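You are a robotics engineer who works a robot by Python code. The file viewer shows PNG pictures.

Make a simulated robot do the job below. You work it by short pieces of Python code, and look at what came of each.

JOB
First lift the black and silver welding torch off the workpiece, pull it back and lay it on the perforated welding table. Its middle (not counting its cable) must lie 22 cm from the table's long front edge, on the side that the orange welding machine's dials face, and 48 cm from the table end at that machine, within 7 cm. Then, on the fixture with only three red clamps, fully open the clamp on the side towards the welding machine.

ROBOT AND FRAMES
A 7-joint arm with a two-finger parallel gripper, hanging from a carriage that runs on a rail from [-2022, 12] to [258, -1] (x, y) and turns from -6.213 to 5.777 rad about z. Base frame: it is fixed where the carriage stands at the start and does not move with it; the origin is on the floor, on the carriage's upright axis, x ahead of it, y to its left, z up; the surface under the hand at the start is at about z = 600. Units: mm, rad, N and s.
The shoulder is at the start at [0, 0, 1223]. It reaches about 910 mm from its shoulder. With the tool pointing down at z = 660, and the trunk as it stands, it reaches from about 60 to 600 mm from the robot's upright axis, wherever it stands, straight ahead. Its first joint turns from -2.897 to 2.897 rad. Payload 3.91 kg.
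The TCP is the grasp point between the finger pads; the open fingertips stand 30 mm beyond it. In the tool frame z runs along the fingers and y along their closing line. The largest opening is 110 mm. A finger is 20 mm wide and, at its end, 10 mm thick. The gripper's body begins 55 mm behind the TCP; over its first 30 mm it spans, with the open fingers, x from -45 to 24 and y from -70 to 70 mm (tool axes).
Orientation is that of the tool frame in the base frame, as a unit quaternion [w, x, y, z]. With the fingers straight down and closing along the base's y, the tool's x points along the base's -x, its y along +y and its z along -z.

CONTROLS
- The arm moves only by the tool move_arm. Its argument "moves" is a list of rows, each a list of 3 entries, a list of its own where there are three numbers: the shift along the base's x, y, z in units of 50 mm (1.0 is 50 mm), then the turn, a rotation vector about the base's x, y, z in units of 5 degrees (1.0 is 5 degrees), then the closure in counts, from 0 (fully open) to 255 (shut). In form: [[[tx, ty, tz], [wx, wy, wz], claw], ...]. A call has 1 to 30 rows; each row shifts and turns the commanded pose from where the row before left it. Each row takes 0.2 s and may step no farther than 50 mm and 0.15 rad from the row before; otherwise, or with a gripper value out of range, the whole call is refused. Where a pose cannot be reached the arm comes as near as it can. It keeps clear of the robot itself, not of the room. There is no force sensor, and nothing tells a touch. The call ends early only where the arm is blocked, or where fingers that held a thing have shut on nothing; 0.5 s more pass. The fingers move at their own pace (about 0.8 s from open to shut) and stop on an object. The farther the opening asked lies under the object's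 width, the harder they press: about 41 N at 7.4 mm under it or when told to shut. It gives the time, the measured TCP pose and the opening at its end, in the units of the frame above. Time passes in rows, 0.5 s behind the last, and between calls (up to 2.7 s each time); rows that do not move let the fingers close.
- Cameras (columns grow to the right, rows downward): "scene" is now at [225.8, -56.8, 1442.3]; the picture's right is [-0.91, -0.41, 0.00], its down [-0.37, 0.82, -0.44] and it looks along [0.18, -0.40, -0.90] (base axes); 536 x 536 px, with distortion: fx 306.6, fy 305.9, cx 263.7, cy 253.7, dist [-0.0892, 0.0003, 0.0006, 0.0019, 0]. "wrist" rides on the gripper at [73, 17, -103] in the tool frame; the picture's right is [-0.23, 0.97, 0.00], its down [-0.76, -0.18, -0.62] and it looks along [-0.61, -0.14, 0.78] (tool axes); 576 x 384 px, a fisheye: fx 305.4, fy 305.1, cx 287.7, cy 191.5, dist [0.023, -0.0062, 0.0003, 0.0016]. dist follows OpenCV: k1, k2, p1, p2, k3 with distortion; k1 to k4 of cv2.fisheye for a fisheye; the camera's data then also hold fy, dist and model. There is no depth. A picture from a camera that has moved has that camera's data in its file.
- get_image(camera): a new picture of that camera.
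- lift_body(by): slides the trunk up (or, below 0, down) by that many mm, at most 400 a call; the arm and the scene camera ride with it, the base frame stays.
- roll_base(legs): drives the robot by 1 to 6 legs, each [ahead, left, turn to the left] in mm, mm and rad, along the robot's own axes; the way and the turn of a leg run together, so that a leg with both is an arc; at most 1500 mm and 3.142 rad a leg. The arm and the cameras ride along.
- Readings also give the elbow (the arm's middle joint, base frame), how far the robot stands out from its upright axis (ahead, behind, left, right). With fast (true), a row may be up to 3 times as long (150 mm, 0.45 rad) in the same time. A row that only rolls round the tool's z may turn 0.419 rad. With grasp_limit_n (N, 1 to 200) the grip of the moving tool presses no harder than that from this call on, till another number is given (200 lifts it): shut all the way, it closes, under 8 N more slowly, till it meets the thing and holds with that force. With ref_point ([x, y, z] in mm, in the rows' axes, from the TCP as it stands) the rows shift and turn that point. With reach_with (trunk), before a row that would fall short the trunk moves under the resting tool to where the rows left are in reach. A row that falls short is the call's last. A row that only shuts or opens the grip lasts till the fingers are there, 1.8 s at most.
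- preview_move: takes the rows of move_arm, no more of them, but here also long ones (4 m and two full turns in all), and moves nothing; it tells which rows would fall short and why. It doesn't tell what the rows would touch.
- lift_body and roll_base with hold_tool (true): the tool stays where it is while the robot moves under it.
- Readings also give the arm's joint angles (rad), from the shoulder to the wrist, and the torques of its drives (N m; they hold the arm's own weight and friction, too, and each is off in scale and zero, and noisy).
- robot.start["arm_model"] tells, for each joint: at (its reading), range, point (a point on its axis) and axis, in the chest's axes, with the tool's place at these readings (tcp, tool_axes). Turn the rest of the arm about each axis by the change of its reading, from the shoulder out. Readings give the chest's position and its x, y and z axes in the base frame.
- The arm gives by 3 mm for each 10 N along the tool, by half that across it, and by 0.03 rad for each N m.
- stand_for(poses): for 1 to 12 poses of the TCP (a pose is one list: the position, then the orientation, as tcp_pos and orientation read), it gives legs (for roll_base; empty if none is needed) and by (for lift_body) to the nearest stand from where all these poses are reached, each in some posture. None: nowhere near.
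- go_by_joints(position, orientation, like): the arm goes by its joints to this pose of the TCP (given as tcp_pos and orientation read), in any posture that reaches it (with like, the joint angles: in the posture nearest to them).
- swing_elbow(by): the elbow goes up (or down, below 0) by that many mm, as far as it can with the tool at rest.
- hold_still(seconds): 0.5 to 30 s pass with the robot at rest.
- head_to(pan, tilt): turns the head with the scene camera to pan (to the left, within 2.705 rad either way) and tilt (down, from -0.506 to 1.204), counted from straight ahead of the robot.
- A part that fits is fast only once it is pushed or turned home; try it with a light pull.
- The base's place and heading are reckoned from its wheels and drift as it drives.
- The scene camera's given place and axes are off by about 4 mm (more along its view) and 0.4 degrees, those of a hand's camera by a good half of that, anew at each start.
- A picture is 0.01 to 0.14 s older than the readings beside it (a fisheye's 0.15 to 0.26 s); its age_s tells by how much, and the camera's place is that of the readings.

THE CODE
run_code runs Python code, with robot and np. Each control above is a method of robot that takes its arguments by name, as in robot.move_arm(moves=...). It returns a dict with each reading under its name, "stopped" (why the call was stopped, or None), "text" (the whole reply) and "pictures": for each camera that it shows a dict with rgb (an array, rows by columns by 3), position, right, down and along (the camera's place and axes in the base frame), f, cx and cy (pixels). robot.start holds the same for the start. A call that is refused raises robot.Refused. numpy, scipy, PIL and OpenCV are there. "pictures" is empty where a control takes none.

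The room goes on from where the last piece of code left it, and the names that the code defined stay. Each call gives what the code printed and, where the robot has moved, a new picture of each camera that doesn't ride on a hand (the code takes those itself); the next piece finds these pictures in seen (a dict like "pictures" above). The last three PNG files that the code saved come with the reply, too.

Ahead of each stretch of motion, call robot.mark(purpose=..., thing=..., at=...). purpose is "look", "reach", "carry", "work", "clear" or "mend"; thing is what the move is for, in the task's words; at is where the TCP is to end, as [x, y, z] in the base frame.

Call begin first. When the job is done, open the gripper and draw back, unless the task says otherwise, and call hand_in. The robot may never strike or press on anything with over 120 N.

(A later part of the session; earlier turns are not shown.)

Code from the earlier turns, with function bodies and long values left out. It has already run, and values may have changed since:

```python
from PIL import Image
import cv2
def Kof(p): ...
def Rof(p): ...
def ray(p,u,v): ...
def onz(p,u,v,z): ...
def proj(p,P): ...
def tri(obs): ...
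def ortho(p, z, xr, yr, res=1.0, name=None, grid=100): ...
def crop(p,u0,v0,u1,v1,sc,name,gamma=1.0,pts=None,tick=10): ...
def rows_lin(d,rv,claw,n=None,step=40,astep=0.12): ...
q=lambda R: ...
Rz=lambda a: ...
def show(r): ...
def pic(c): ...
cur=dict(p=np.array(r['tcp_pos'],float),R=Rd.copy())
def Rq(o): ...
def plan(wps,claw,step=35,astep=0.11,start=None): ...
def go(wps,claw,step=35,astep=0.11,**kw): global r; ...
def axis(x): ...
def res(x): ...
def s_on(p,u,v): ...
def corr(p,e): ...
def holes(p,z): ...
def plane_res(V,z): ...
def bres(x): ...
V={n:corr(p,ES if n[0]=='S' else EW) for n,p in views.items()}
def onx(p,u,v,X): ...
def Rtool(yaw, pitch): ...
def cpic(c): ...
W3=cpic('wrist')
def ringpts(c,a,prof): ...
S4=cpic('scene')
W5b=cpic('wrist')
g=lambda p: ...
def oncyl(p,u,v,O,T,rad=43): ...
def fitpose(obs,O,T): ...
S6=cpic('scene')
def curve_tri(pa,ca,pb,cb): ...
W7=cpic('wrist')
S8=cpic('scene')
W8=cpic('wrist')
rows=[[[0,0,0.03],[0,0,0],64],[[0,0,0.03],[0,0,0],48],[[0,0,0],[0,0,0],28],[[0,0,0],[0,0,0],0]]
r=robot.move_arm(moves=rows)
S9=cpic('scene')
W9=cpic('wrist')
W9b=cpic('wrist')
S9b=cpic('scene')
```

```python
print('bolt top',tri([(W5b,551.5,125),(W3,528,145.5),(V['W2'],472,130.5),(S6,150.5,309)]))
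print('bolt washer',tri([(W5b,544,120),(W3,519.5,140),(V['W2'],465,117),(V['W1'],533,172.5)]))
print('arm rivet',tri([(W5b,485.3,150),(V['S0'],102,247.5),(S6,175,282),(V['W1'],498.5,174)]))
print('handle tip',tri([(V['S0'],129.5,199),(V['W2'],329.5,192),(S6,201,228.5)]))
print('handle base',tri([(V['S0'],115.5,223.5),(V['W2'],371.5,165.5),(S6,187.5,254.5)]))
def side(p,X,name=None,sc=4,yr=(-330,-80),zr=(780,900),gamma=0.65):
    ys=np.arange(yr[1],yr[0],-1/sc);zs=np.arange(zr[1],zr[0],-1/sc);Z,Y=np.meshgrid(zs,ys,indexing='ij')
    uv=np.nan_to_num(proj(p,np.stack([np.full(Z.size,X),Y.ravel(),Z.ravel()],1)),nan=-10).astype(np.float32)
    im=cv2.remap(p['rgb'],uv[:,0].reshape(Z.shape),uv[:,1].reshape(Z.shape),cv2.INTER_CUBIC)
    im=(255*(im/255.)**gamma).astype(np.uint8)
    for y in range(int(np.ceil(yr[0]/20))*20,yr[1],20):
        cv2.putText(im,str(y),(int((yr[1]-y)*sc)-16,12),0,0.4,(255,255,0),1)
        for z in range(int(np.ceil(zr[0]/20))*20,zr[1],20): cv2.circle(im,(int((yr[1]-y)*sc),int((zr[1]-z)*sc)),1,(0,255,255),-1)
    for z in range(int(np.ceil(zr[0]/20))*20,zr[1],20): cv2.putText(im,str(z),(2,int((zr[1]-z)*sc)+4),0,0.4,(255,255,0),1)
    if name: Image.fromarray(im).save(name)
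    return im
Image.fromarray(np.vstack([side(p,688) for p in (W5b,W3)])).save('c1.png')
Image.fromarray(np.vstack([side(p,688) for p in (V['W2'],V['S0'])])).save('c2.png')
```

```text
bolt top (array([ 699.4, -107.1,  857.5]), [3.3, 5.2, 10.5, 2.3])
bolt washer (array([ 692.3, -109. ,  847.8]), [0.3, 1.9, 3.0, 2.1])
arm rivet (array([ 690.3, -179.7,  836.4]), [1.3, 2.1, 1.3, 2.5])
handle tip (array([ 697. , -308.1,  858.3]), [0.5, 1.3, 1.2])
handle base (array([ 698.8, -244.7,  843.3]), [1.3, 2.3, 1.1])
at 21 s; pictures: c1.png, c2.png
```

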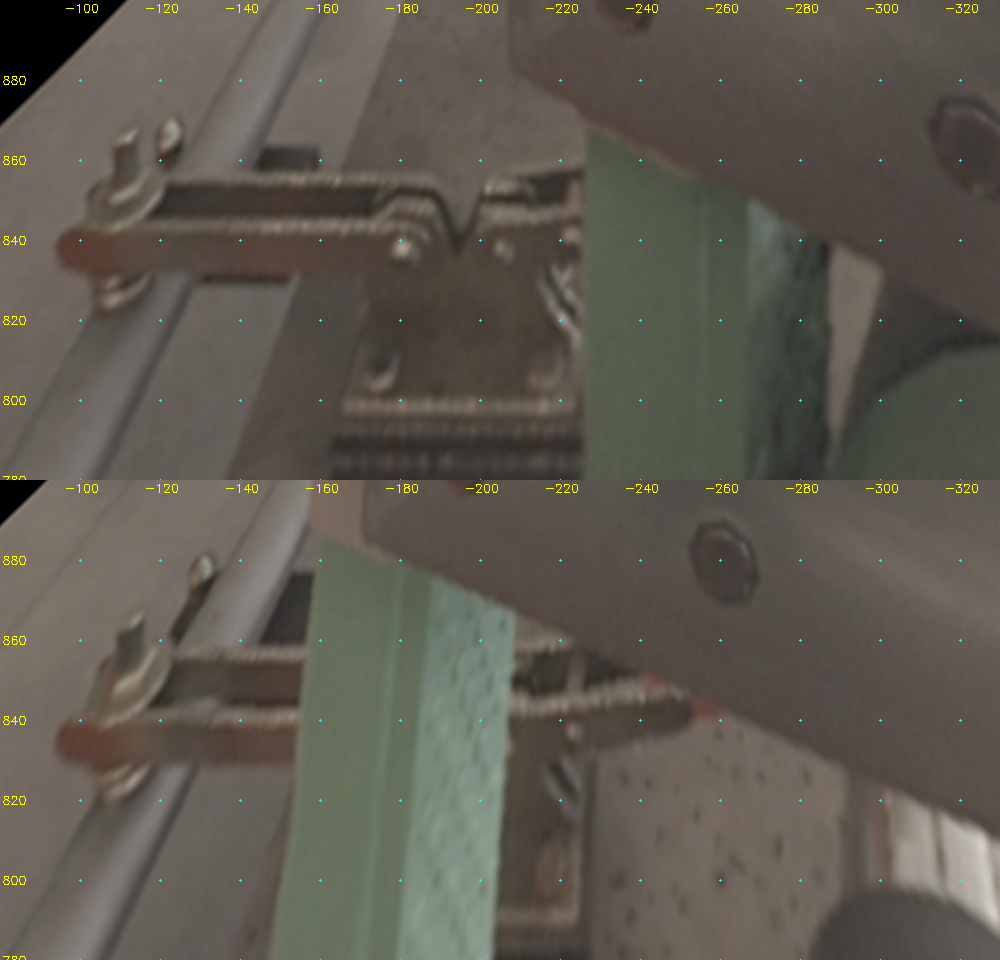

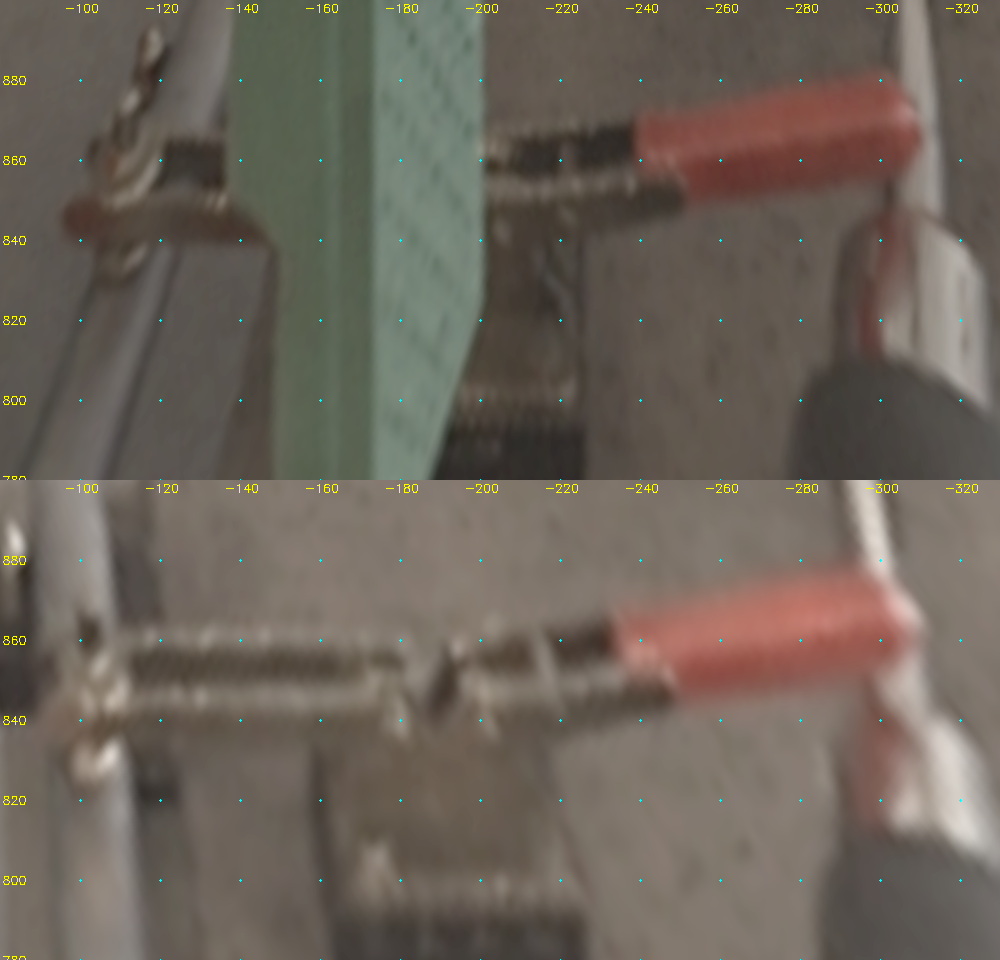

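```python
PV=np.array([697.,-205,836])
def hp(th,rad=86): return PV+rad*np.array([0,-np.cos(np.radians(th)),np.sin(np.radians(th))])
Rc=Rtool(-90,28);H=hp(10.5);preH=H-85*Rc[:,2];print(Rc[:,2]*100,H,preH)
wps1=[([270,-502,735],Rtool(-86,5.3),24,0)]
wps2=[([295,-485,865],Rtool(-87,9),36,0),([385,-440,955],Rtool(-88,15),38,60),([590,-365,970],Rtool(-90,25),40,140),([675,-342,950],Rc,32,140),(preH,Rc,20,140)]
print(robot.preview_move(moves=plan(wps1+wps2+[(H,Rc)],0))['text'])
robot.mark(purpose='clear',thing='welding torch',at=[270,-502,735])
go(wps1,0)
W10=cpic('wrist')
robot.mark(purpose='reach',thing='red clamp towards the welding machine',at=list(map(float,H)))
go(wps2,140)
S11=cpic('scene');W11=cpic('wrist')
crop(W11,0,0,576,384,2,'w1.png',0.75,pts=[hp(10.5,x) for x in (0,40,86,107)]);crop(S11,280,140,500,400,4,'c1.png',0.8)
ortho(S11,642,(-50,600),(-1000,-50),1.0,'o0.png')
```

```text
[ -0.   46.9 -88.3] [ 697.  -289.6  851.7] [ 697.  -329.5  926.7]
every row is in reach
{'stopped': None, 'tcp_pos': [270.6, -500.2, 734.5], 'orientation': [-0.033, 0.682, 0.73, 0.03], 'width': 110.1, 'joint angles': [0.695, 1.147, 1.85, 1.339, -1.257, -1.297, -0.641], 'joint torques': [1.11, 18.55, -7.13, 2.34, -0.13, -0.26, 0.25], 'elbow': [421.0, -233.5, 1068.8], 'robot x, y, heading': [197.7, -0.4, 0.004], 'chest position': [197.0, -0.4, 1224.0]}
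{'stopped': None, 'tcp_pos': [695.6, -330.0, 925.4], 'orientation': [-0.17, 0.686, 0.686, 0.172], 'width': 50.0, 'joint angles': [0.283, 1.513, 1.876, 0.888, -1.529, -1.747, 0.4], 'joint torques': [1.25, 24.99, -6.23, -0.57, 0.22, -0.53, 0.2], 'elbow': [527.2, -136.2, 1193.9], 'robot x, y, heading': [197.7, -0.4, 0.004], 'chest position': [197.3, -0.4, 1226.2]}
at 26 s; pictures: scene, w1.png, c1.png, o0.png
```

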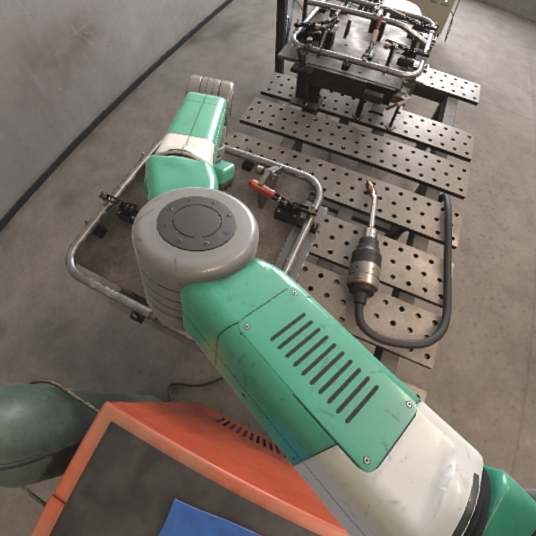

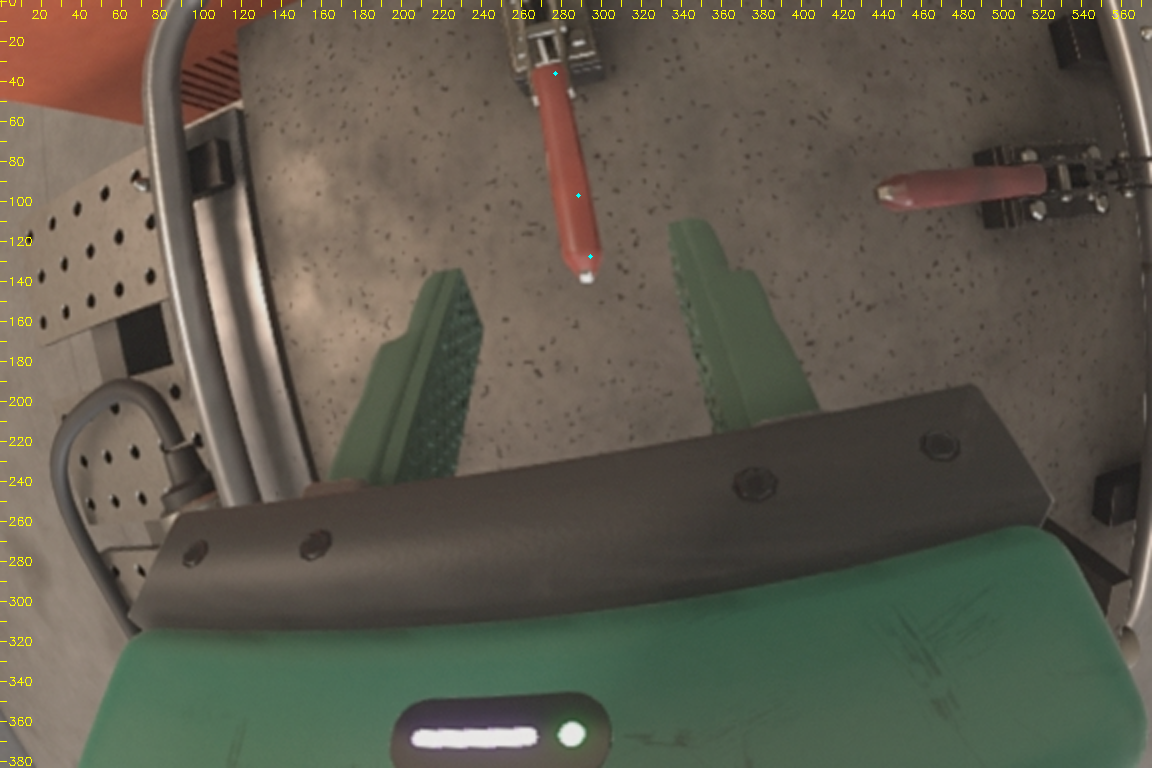

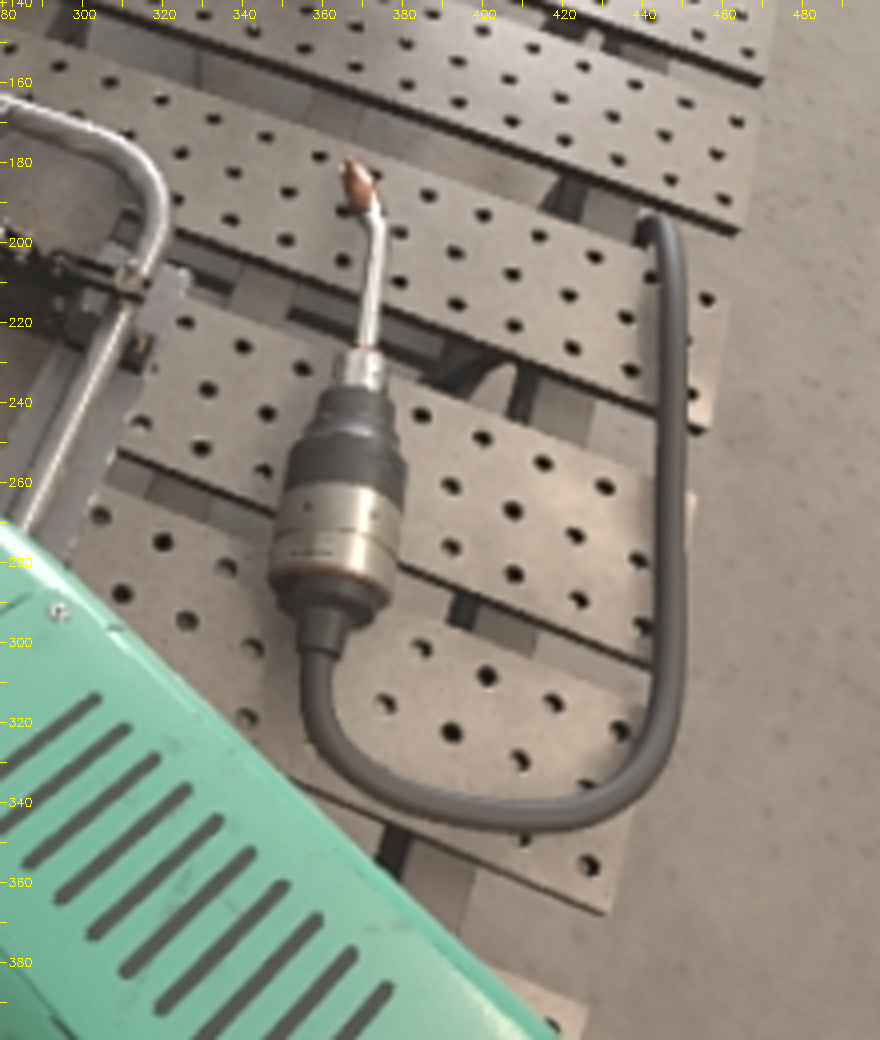

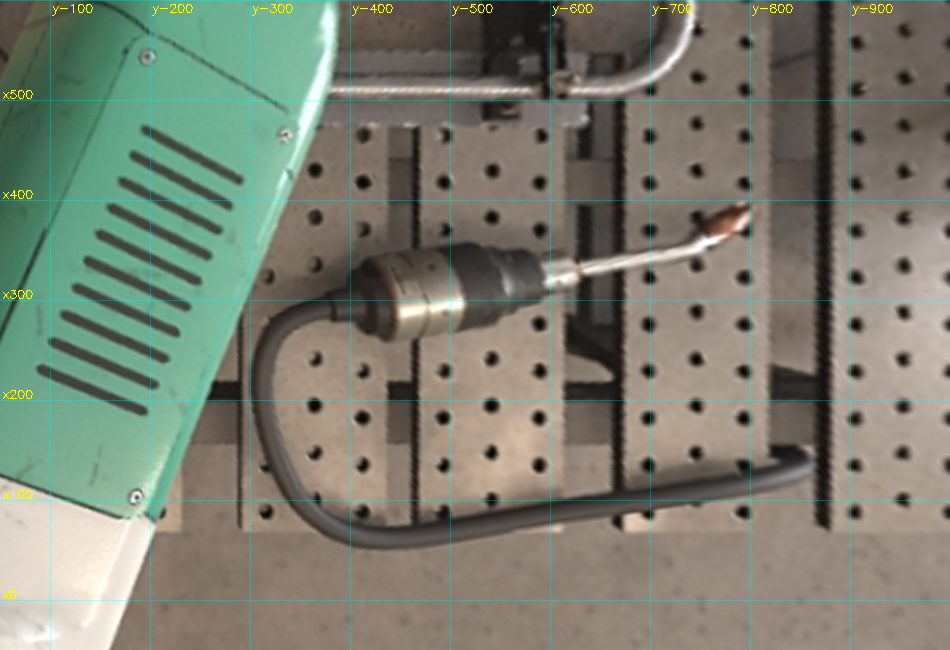

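```python
S11b=cpic('scene')
g2=lambda p:p['rgb'][225:305,340:385].mean(2).astype(np.float32)
print(cv2.phaseCorrelate(g2(S11),g2(S11b)))
for n,uv,z in [('rear',(358.5,301),642),('silver front',(363.5,265.5),642),('collar',(370.5,228),642),('bend',(373.5,197),642),('tip',(366,180),612)]: print(n,onz(S11b,*uv,z))
print('edge',[onz(S11b,*uv,600) for uv in [(431,367),(455.5,246),(464,197)]],onz(S4,412,450.5,600),onz(S4,262,380,600))
crop(W10,0,0,576,384,2,'w1.png',0.75);crop(S11b,320,170,420,320,7,'c1.png',0.8)
```

```text
((0.49030467966396074, -0.010691683230206195), 1.0035760435793135)
rear [ 296.8 -384.4  642. ]
silver front [ 315.  -492.1  642. ]
collar [ 331.  -622.4  642. ]
bend [ 353.7 -740.4  642. ]
tip [ 394.  -826.1  612. ]
edge [array([  53.1, -305.7,  600. ]), array([  54.3, -706.2,  600. ]), array([  53.9, -920.3,  600. ])] [ 48.9 -91.5 600. ] [451.6 -95.8 600. ]
at 26 s; pictures: w1.png, c1.png
```

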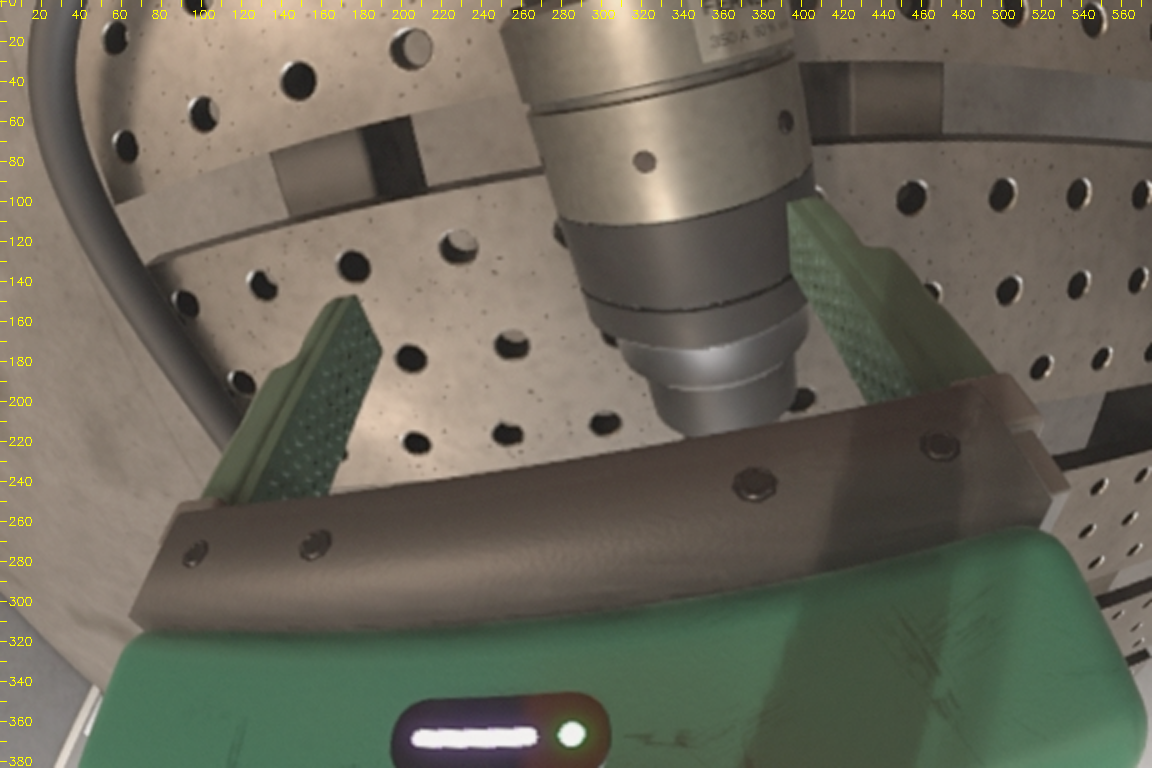

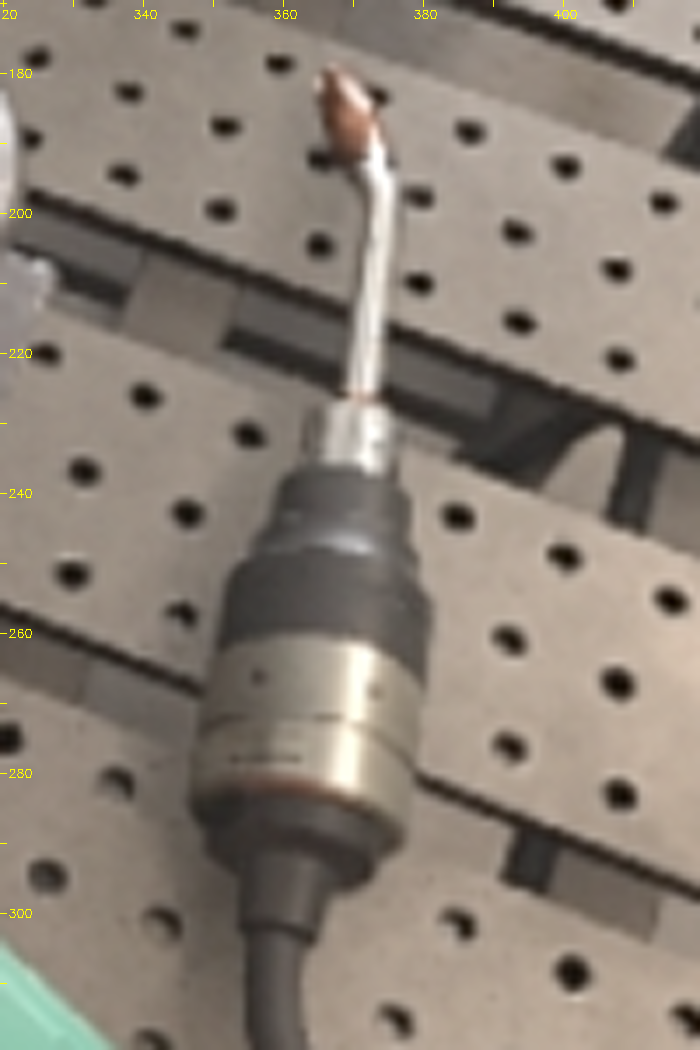

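```python
Rm=Rtool(-81,0);G2=np.array([315.,-495,643])
robot.mark(purpose='mend',thing='welding torch',at=list(map(float,G2)))
go([([645,-355,965],Rtool(-89,23),30,140),([455,-430,958],Rtool(-85,9),40,0),([345,-482,875],Rtool(-82,2),38,0),([316,-495,800],Rm,30,0),([315,-495,745],Rm,28,0)],0)
S12=cpic('scene');W12=cpic('wrist')
a=-Rm[:,0]
crop(W12,0,0,576,384,2,'w1.png',0.75,pts=ringpts(np.array([315.,-493,642]),a,[(-30,42),(2,42),(36,41),(96,25),(130,17)]))
```

```text
{'stopped': None, 'tcp_pos': [314.0, -495.2, 742.3], 'orientation': [0.001, 0.652, 0.758, 0.0], 'width': 109.6, 'joint angles': [0.576, 1.213, 1.925, 1.436, -1.237, -1.192, -0.723], 'joint torques': [0.56, 19.41, -7.43, 2.84, 0.16, -0.11, 0.15], 'elbow': [447.6, -206.7, 1088.6], 'robot x, y, heading': [197.7, -0.4, 0.004], 'chest position': [197.1, -0.4, 1223.5]}
at 31 s; pictures: scene, w1.png
```

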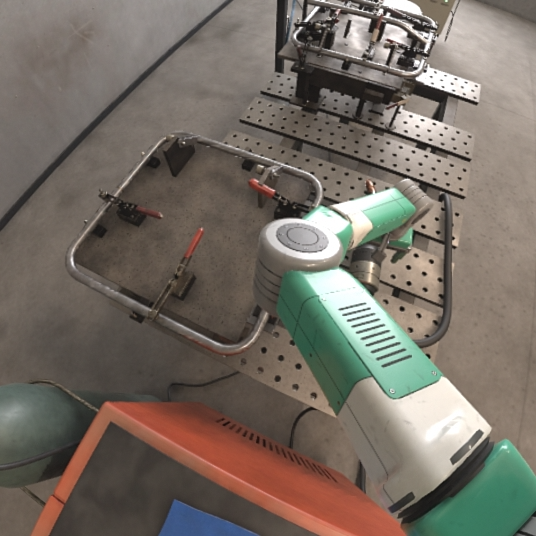

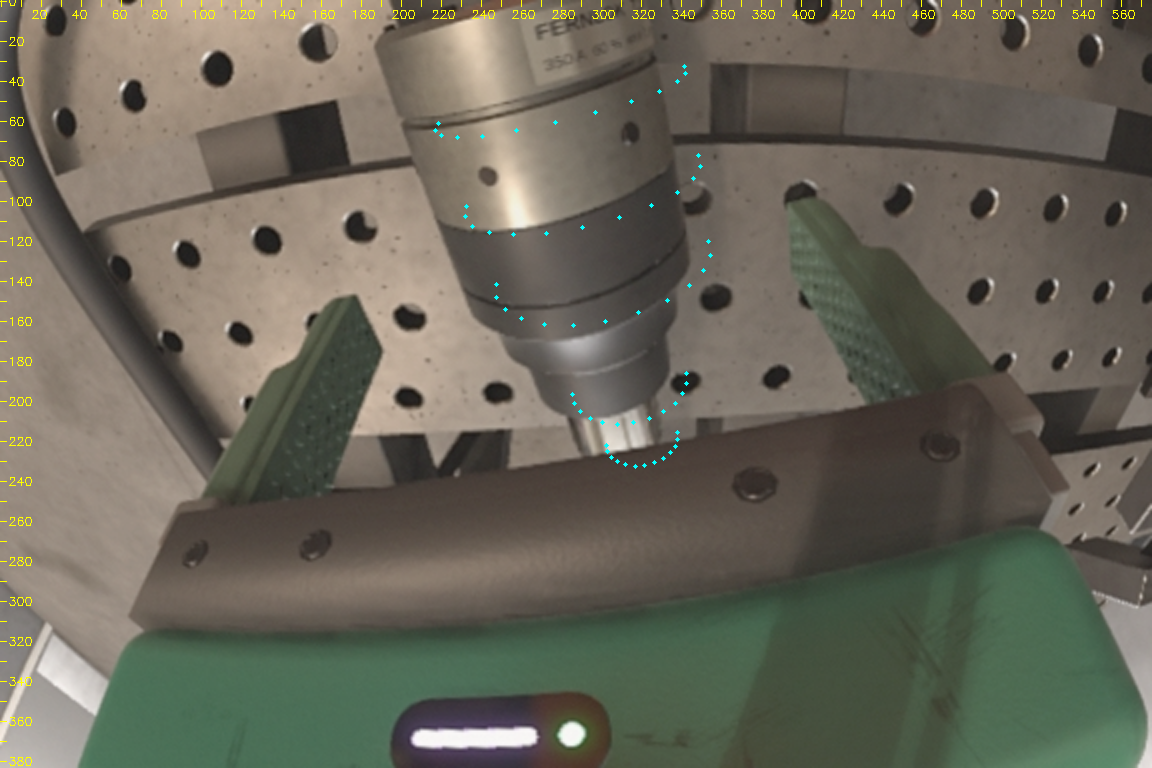

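```python
print('edge by wrist',onz(W12,42,115,600),onz(W12,28,87,600),onz(W10,57,102,600),onz(W10,73,133,600))
G2=np.array([306.5,-497,643])
rows=plan([([307,-497,715],Rm,30),(G2+[0,0,22],Rm,26),(G2,Rm,11)],0)+[[[0,0,0],[0,0,0],255]]
r=robot.move_arm(moves=rows);show(r);cur['p']=G2.copy()
W13=cpic('wrist')
if not r['stopped'] and 80<r['width']<90:
    robot.mark(purpose='mend',thing='welding torch',at=[262,-498,641])
    go([([303,-497,662],Rtool(-82,0),10),([266,-498,662],Rtool(-92,0),13),([262,-498,650],Rtool(-93,0),7),([262,-498,640],Rtool(-93,0),5)],255)
S14=cpic('scene');W14=cpic('wrist')
crop(W13,0,0,576,384,2,'w0.png',0.75);crop(W14,0,0,576,384,2,'w1.png',0.75);crop(S14,300,150,500,380,4,'c1.png',0.8)
```

```text
edge by wrist [  52.8 -495.9  600. ] [  48.3 -461.4  600. ] [  41.6 -461.3  600. ] [  46.5 -497.6  600. ]
{'stopped': None, 'tcp_pos': [305.9, -494.6, 641.4], 'orientation': [0.001, 0.651, 0.759, 0.0], 'width': 84.1, 'joint angles': [0.698, 1.045, 1.95, 1.136, -1.19, -1.044, -0.623], 'joint torques': [1.18, 17.84, -7.06, 3.32, -0.3, 0.27, 0.38], 'elbow': [407.9, -218.9, 1030.2], 'robot x, y, heading': [197.7, -0.4, 0.004], 'chest position': [198.2, -0.8, 1222.5]}
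{'stopped': None, 'tcp_pos': [260.3, -496.1, 642.5], 'orientation': [0.001, 0.723, 0.69, 0.0], 'width': 84.1, 'joint angles': [0.768, 1.045, 1.965, 1.162, -1.178, -1.04, -0.531], 'joint torques': [0.84, 20.92, -8.93, 3.71, 0.18, 0.44, 0.44], 'elbow': [391.3, -233.1, 1032.7], 'robot x, y, heading': [197.7, -0.4, 0.004], 'chest position': [198.4, -0.1, 1225.3]}
at 35 s; pictures: scene, w0.png, w1.png, c1.png
```

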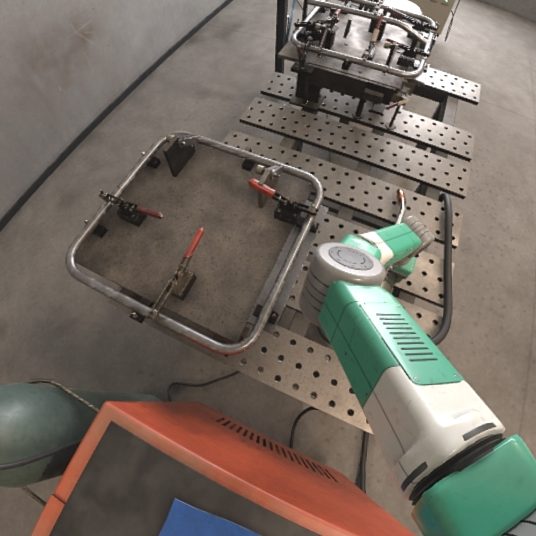

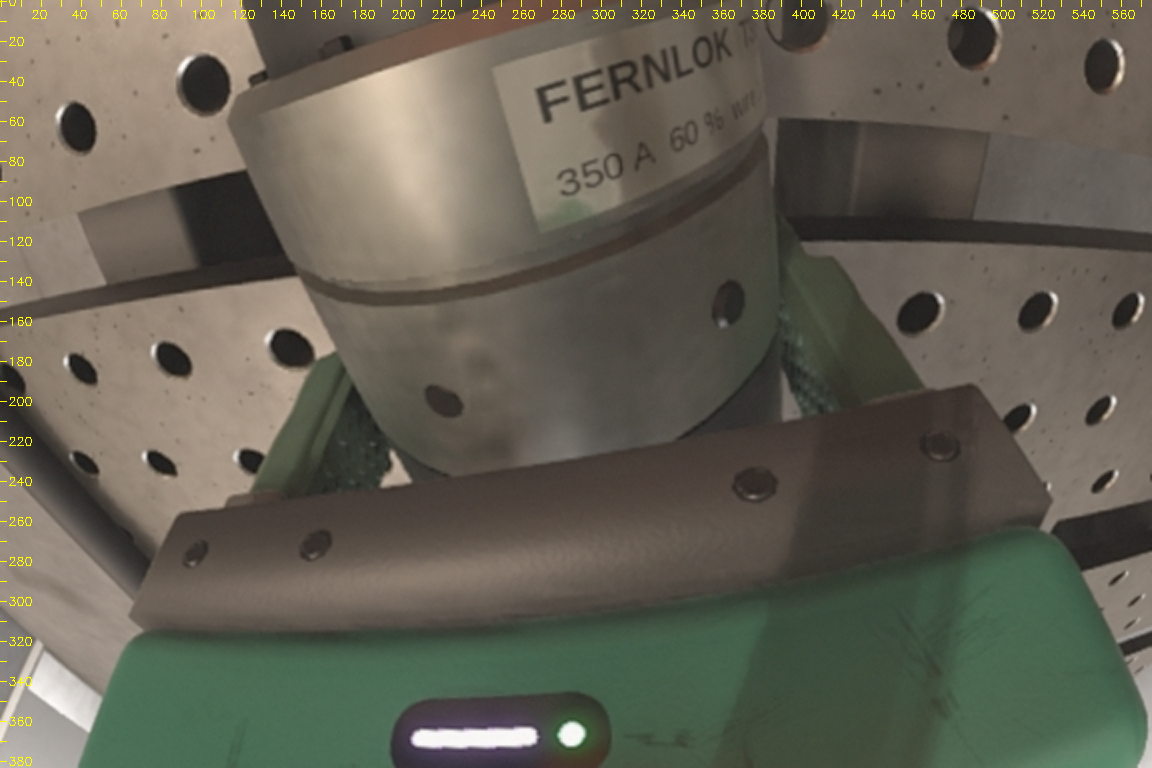

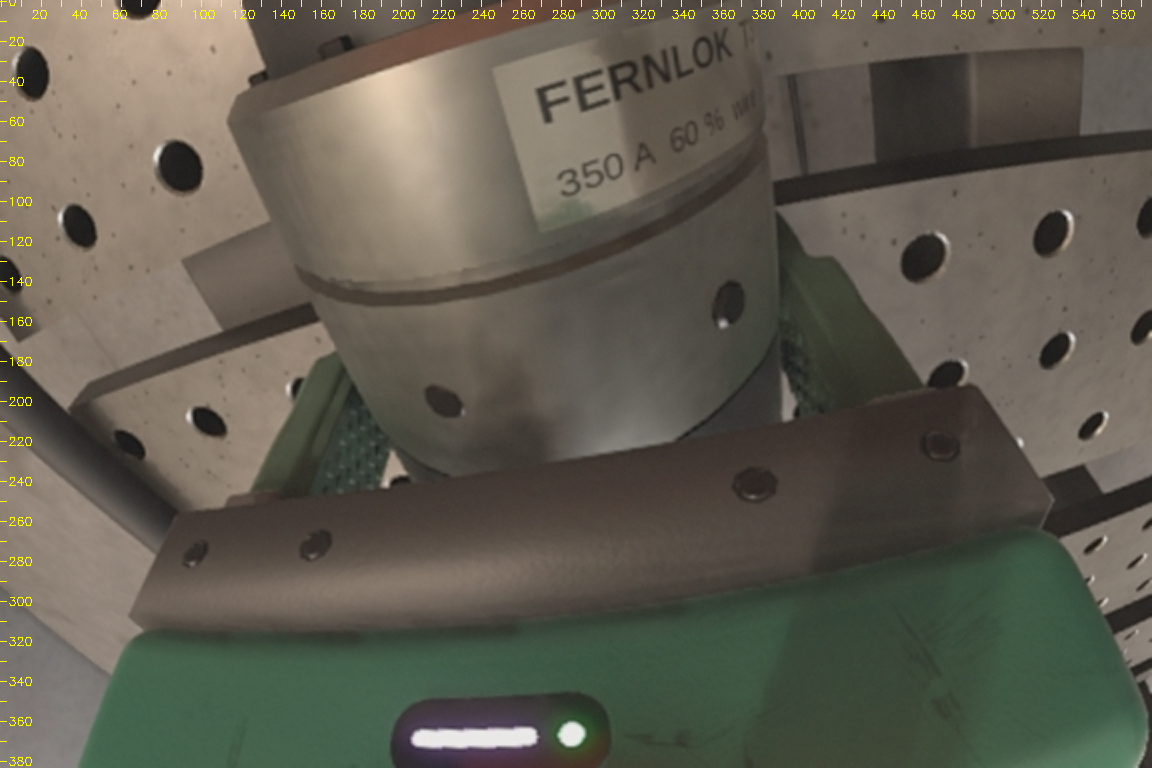

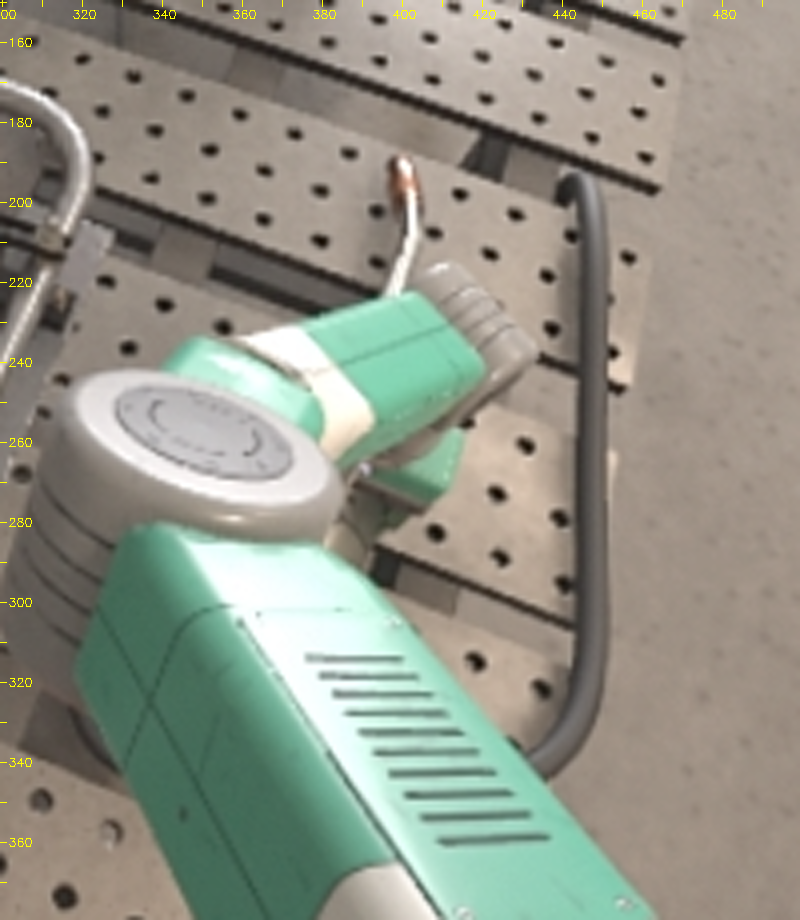

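```python
robot.mark(purpose='clear',thing='welding torch',at=[263,-498,750])
rows=[[[0,0,0],[0,0,0],56],[[0,0,0.02],[0,0,0],35],[[0,0,0],[0,0,0],0]]
cur['p']=cur['p']+[0,0,1]
rows+=plan([([264,-498,750],cur['R'],20)],0)
r=robot.move_arm(moves=rows);show(r);cur['p']=np.array([264.,-498,750])
S15=cpic('scene');W15=cpic('wrist')
crop(W15,0,0,576,384,2,'w1.png',0.75);crop(S15,300,150,500,380,4,'c1.png',0.8)
```

```text
{'stopped': None, 'tcp_pos': [263.3, -498.2, 748.7], 'orientation': [0.001, 0.725, 0.689, -0.001], 'width': 110.0, 'joint angles': [0.654, 1.218, 1.922, 1.475, -1.23, -1.206, -0.634], 'joint torques': [0.68, 18.57, -7.43, 2.31, -0.05, -0.22, 0.25], 'elbow': [440.4, -228.4, 1087.0], 'robot x, y, heading': [197.7, -0.3, 0.004], 'chest position': [198.0, -0.6, 1224.7]}
at 38 s; pictures: scene, w1.png, c1.png
```

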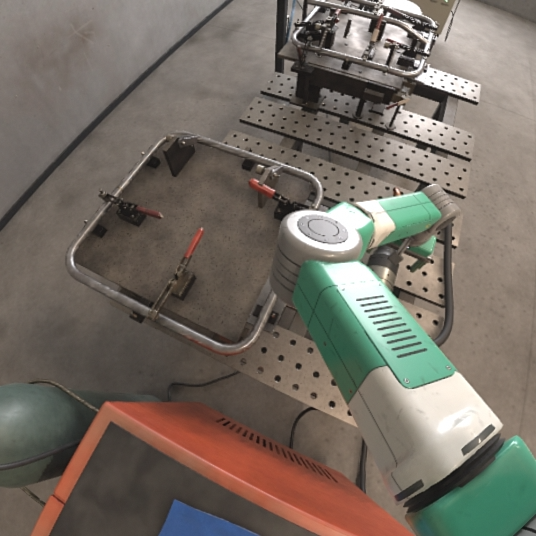

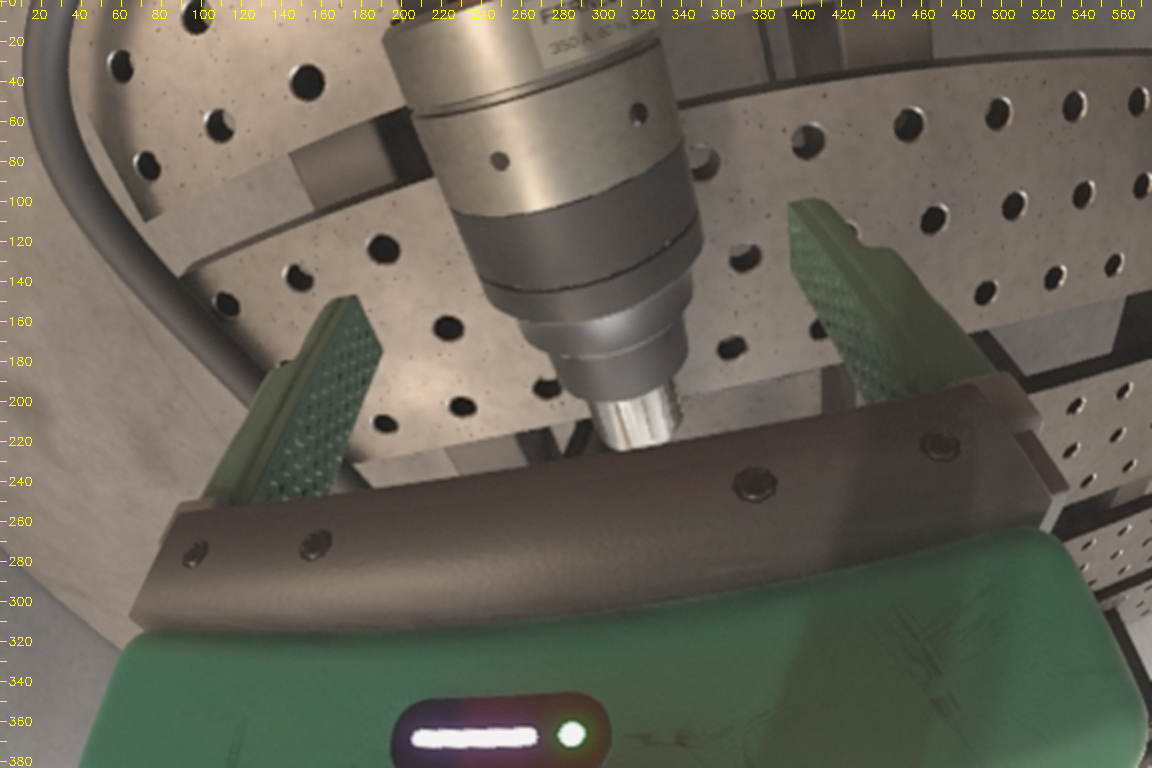

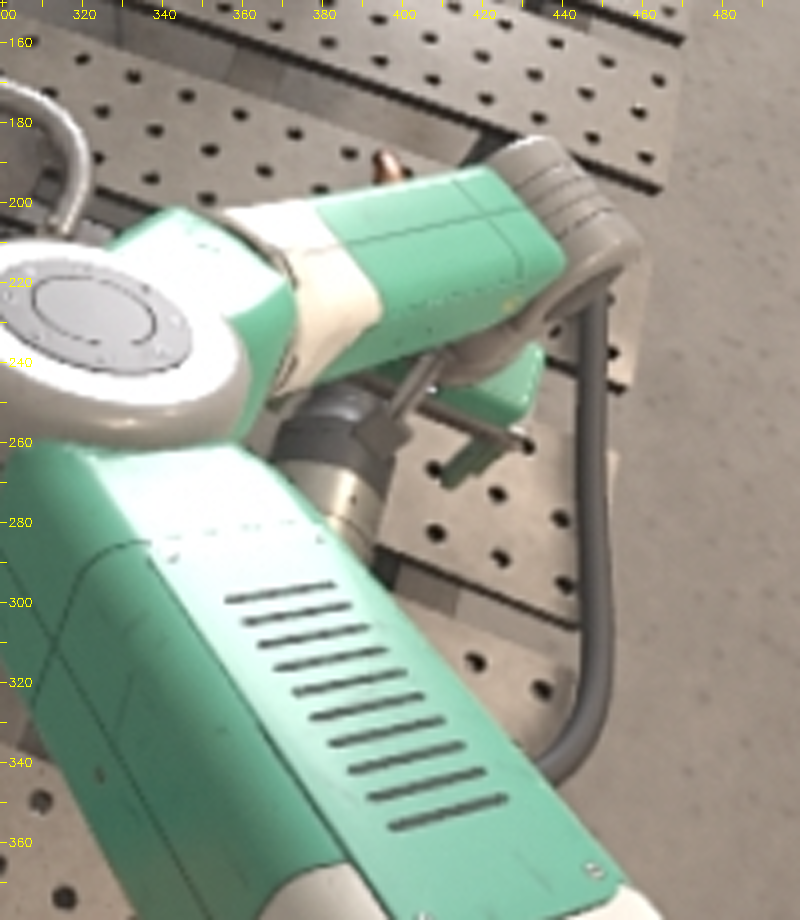

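```python
W15b=cpic('wrist');sh=cv2.phaseCorrelate(g(W15),g(W15b));print(sh)
print('tip',tri([(V['W2'],327,191.5),(W11,292,138),(S6,201.5,227),(V['S0'],130,198)]))
print('base',tri([(V['W2'],368,162.5),(W11,273,32),(S6,186,256)]))
print('pin',tri([(W11,270.5,17),(S6,182.5,263.8),(W3,409.5,199)]))
PV=np.array([695.5,-205,836]);H=hp(10.5,88);preH=H-60*Rc[:,2]
if np.hypot(*sh[0])<3:
    robot.mark(purpose='reach',thing='red clamp towards the welding machine',at=list(map(float,H)))
    go([([292,-485,868],Rtool(-92,6),36,0),([385,-440,955],Rtool(-91,14),38,60),([590,-365,968],Rtool(-90,25),40,140),([675,-340,945],Rc,32,150),(preH,Rc,20,150)],150)
S16=cpic('scene');W16=cpic('wrist')
crop(W16,0,0,576,384,2,'w1.png',0.75,pts=[hp(10.5,x) for x in (0,40,88,112)])
ortho(S16,642,(-50,600),(-1000,-50),1.0,'o0.png')
```

```text
((-0.0038578846555736845, 0.012224130620978713), 0.9875868225097656)
tip (array([ 696.4, -312.5,  858. ]), [1.0, 4.2, 2.0, 1.5])
base (array([ 695.8, -242.9,  844.2]), [5.3, 2.0, 4.1])
pin (array([ 696.9, -223.7,  836.6]), [3.1, 2.2, 1.1])
{'stopped': None, 'tcp_pos': [693.6, -321.2, 904.8], 'orientation': [-0.171, 0.687, 0.685, 0.17], 'width': 45.2, 'joint angles': [0.269, 1.501, 1.913, 0.908, -1.543, -1.712, 0.394], 'joint torques': [0.17, 25.13, -6.32, -1.4, 0.39, -0.59, 0.24], 'elbow': [532.7, -128.4, 1185.9], 'robot x, y, heading': [197.7, -0.4, 0.004], 'chest position': [198.0, -0.8, 1224.2]}
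at 42 s; pictures: scene, w1.png, o0.png
```

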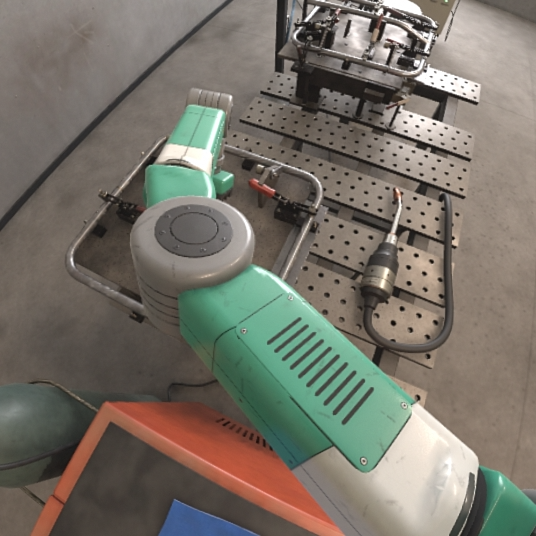

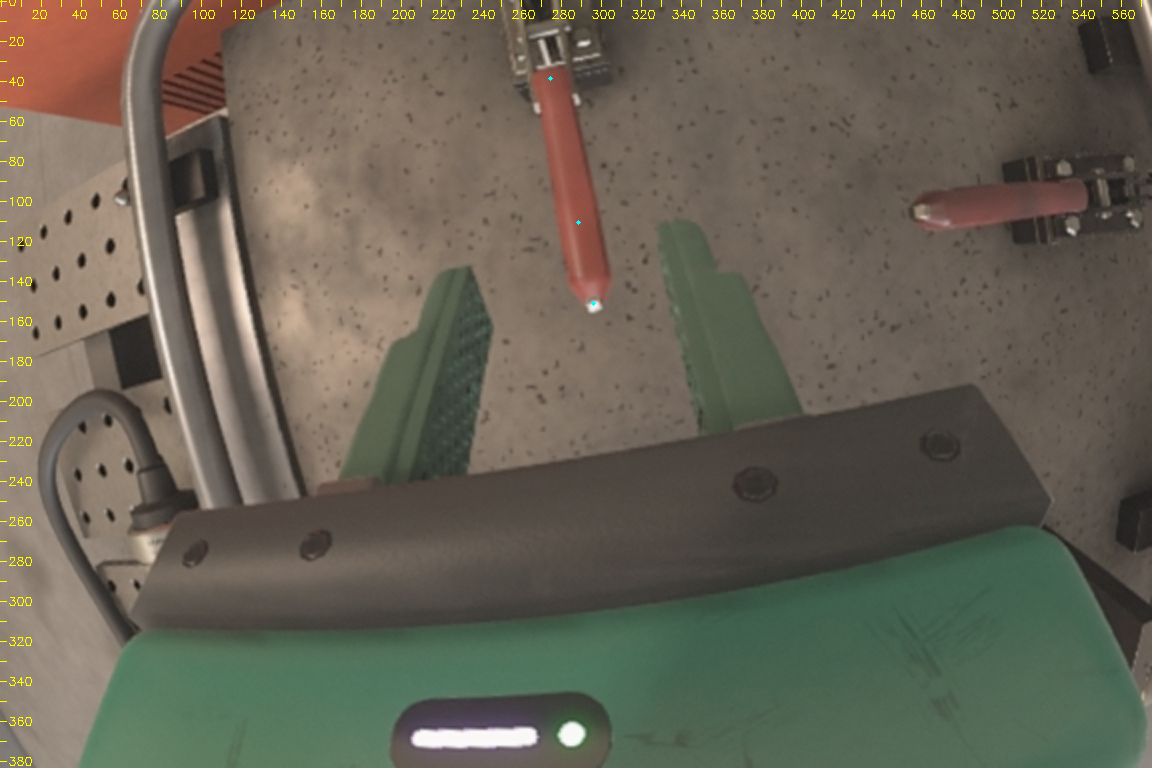

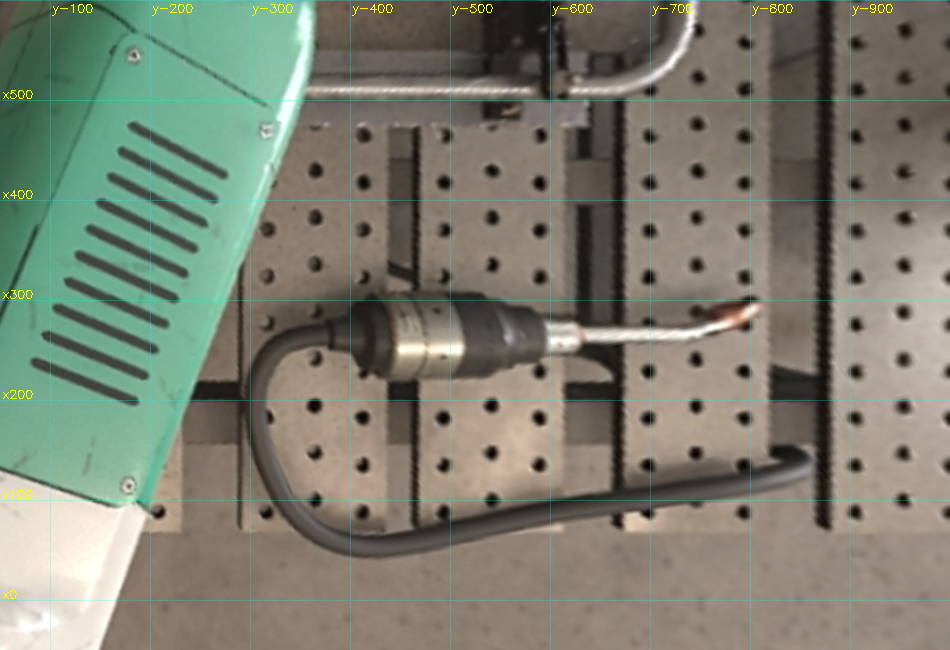

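```python
rows=plan([(H-16*Rc[:,2],Rc,22),(H,Rc,8)],150)+[[[0,0,0],[0,0,0],255]]
r=robot.move_arm(moves=rows);show(r);cur['p']=H.copy()
W17=cpic('wrist');r17=r
def arc(a0,a1,st): 
    return [(hp(10.5+a,88),Rtool(-90,28-0.6*a)) for a in np.arange(a0+st,a1+st/2,st)]
if not r['stopped'] and 6<r['width']<22:
    robot.mark(purpose='work',thing='red clamp towards the welding machine',at=list(map(float,hp(75,88))))
    go(arc(0,12,3)+arc(12,36,6),255);print('cmd',cur['p'])
S18=cpic('scene');W18=cpic('wrist')
crop(W17,0,0,576,384,2,'w0.png',0.75);crop(W18,0,0,576,384,2,'w1.png',0.75);crop(S18,80,150,280,380,4,'c1.png',0.8)
```

```text
{'stopped': None, 'tcp_pos': [696.6, -290.8, 851.7], 'orientation': [-0.172, 0.686, 0.685, 0.172], 'width': 11.9, 'joint angles': [0.211, 1.422, 1.936, 0.941, -1.477, -1.642, 0.384], 'joint torques': [1.89, 23.22, -6.34, 0.59, -0.5, -1.02, 0.21], 'elbow': [536.8, -108.3, 1156.0], 'robot x, y, heading': [197.7, -0.4, 0.004], 'chest position': [199.4, -0.6, 1222.6]}
{'stopped': None, 'tcp_pos': [695.5, -265.3, 898.4], 'orientation': [-0.036, 0.707, 0.705, 0.039], 'width': 12.0, 'joint angles': [-0.152, 1.499, 1.813, 1.388, -1.506, -1.421, 0.319], 'joint torques': [1.75, 21.27, -8.5, 1.68, -0.5, -0.73, 0.28], 'elbow': [552.7, 16.9, 1186.9], 'robot x, y, heading': [197.7, -0.4, 0.004], 'chest position': [199.4, -0.5, 1223.0]}
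cmd [ 695.5 -265.6  899.8]
at 46 s; pictures: scene, w0.png, w1.png, c1.png
```

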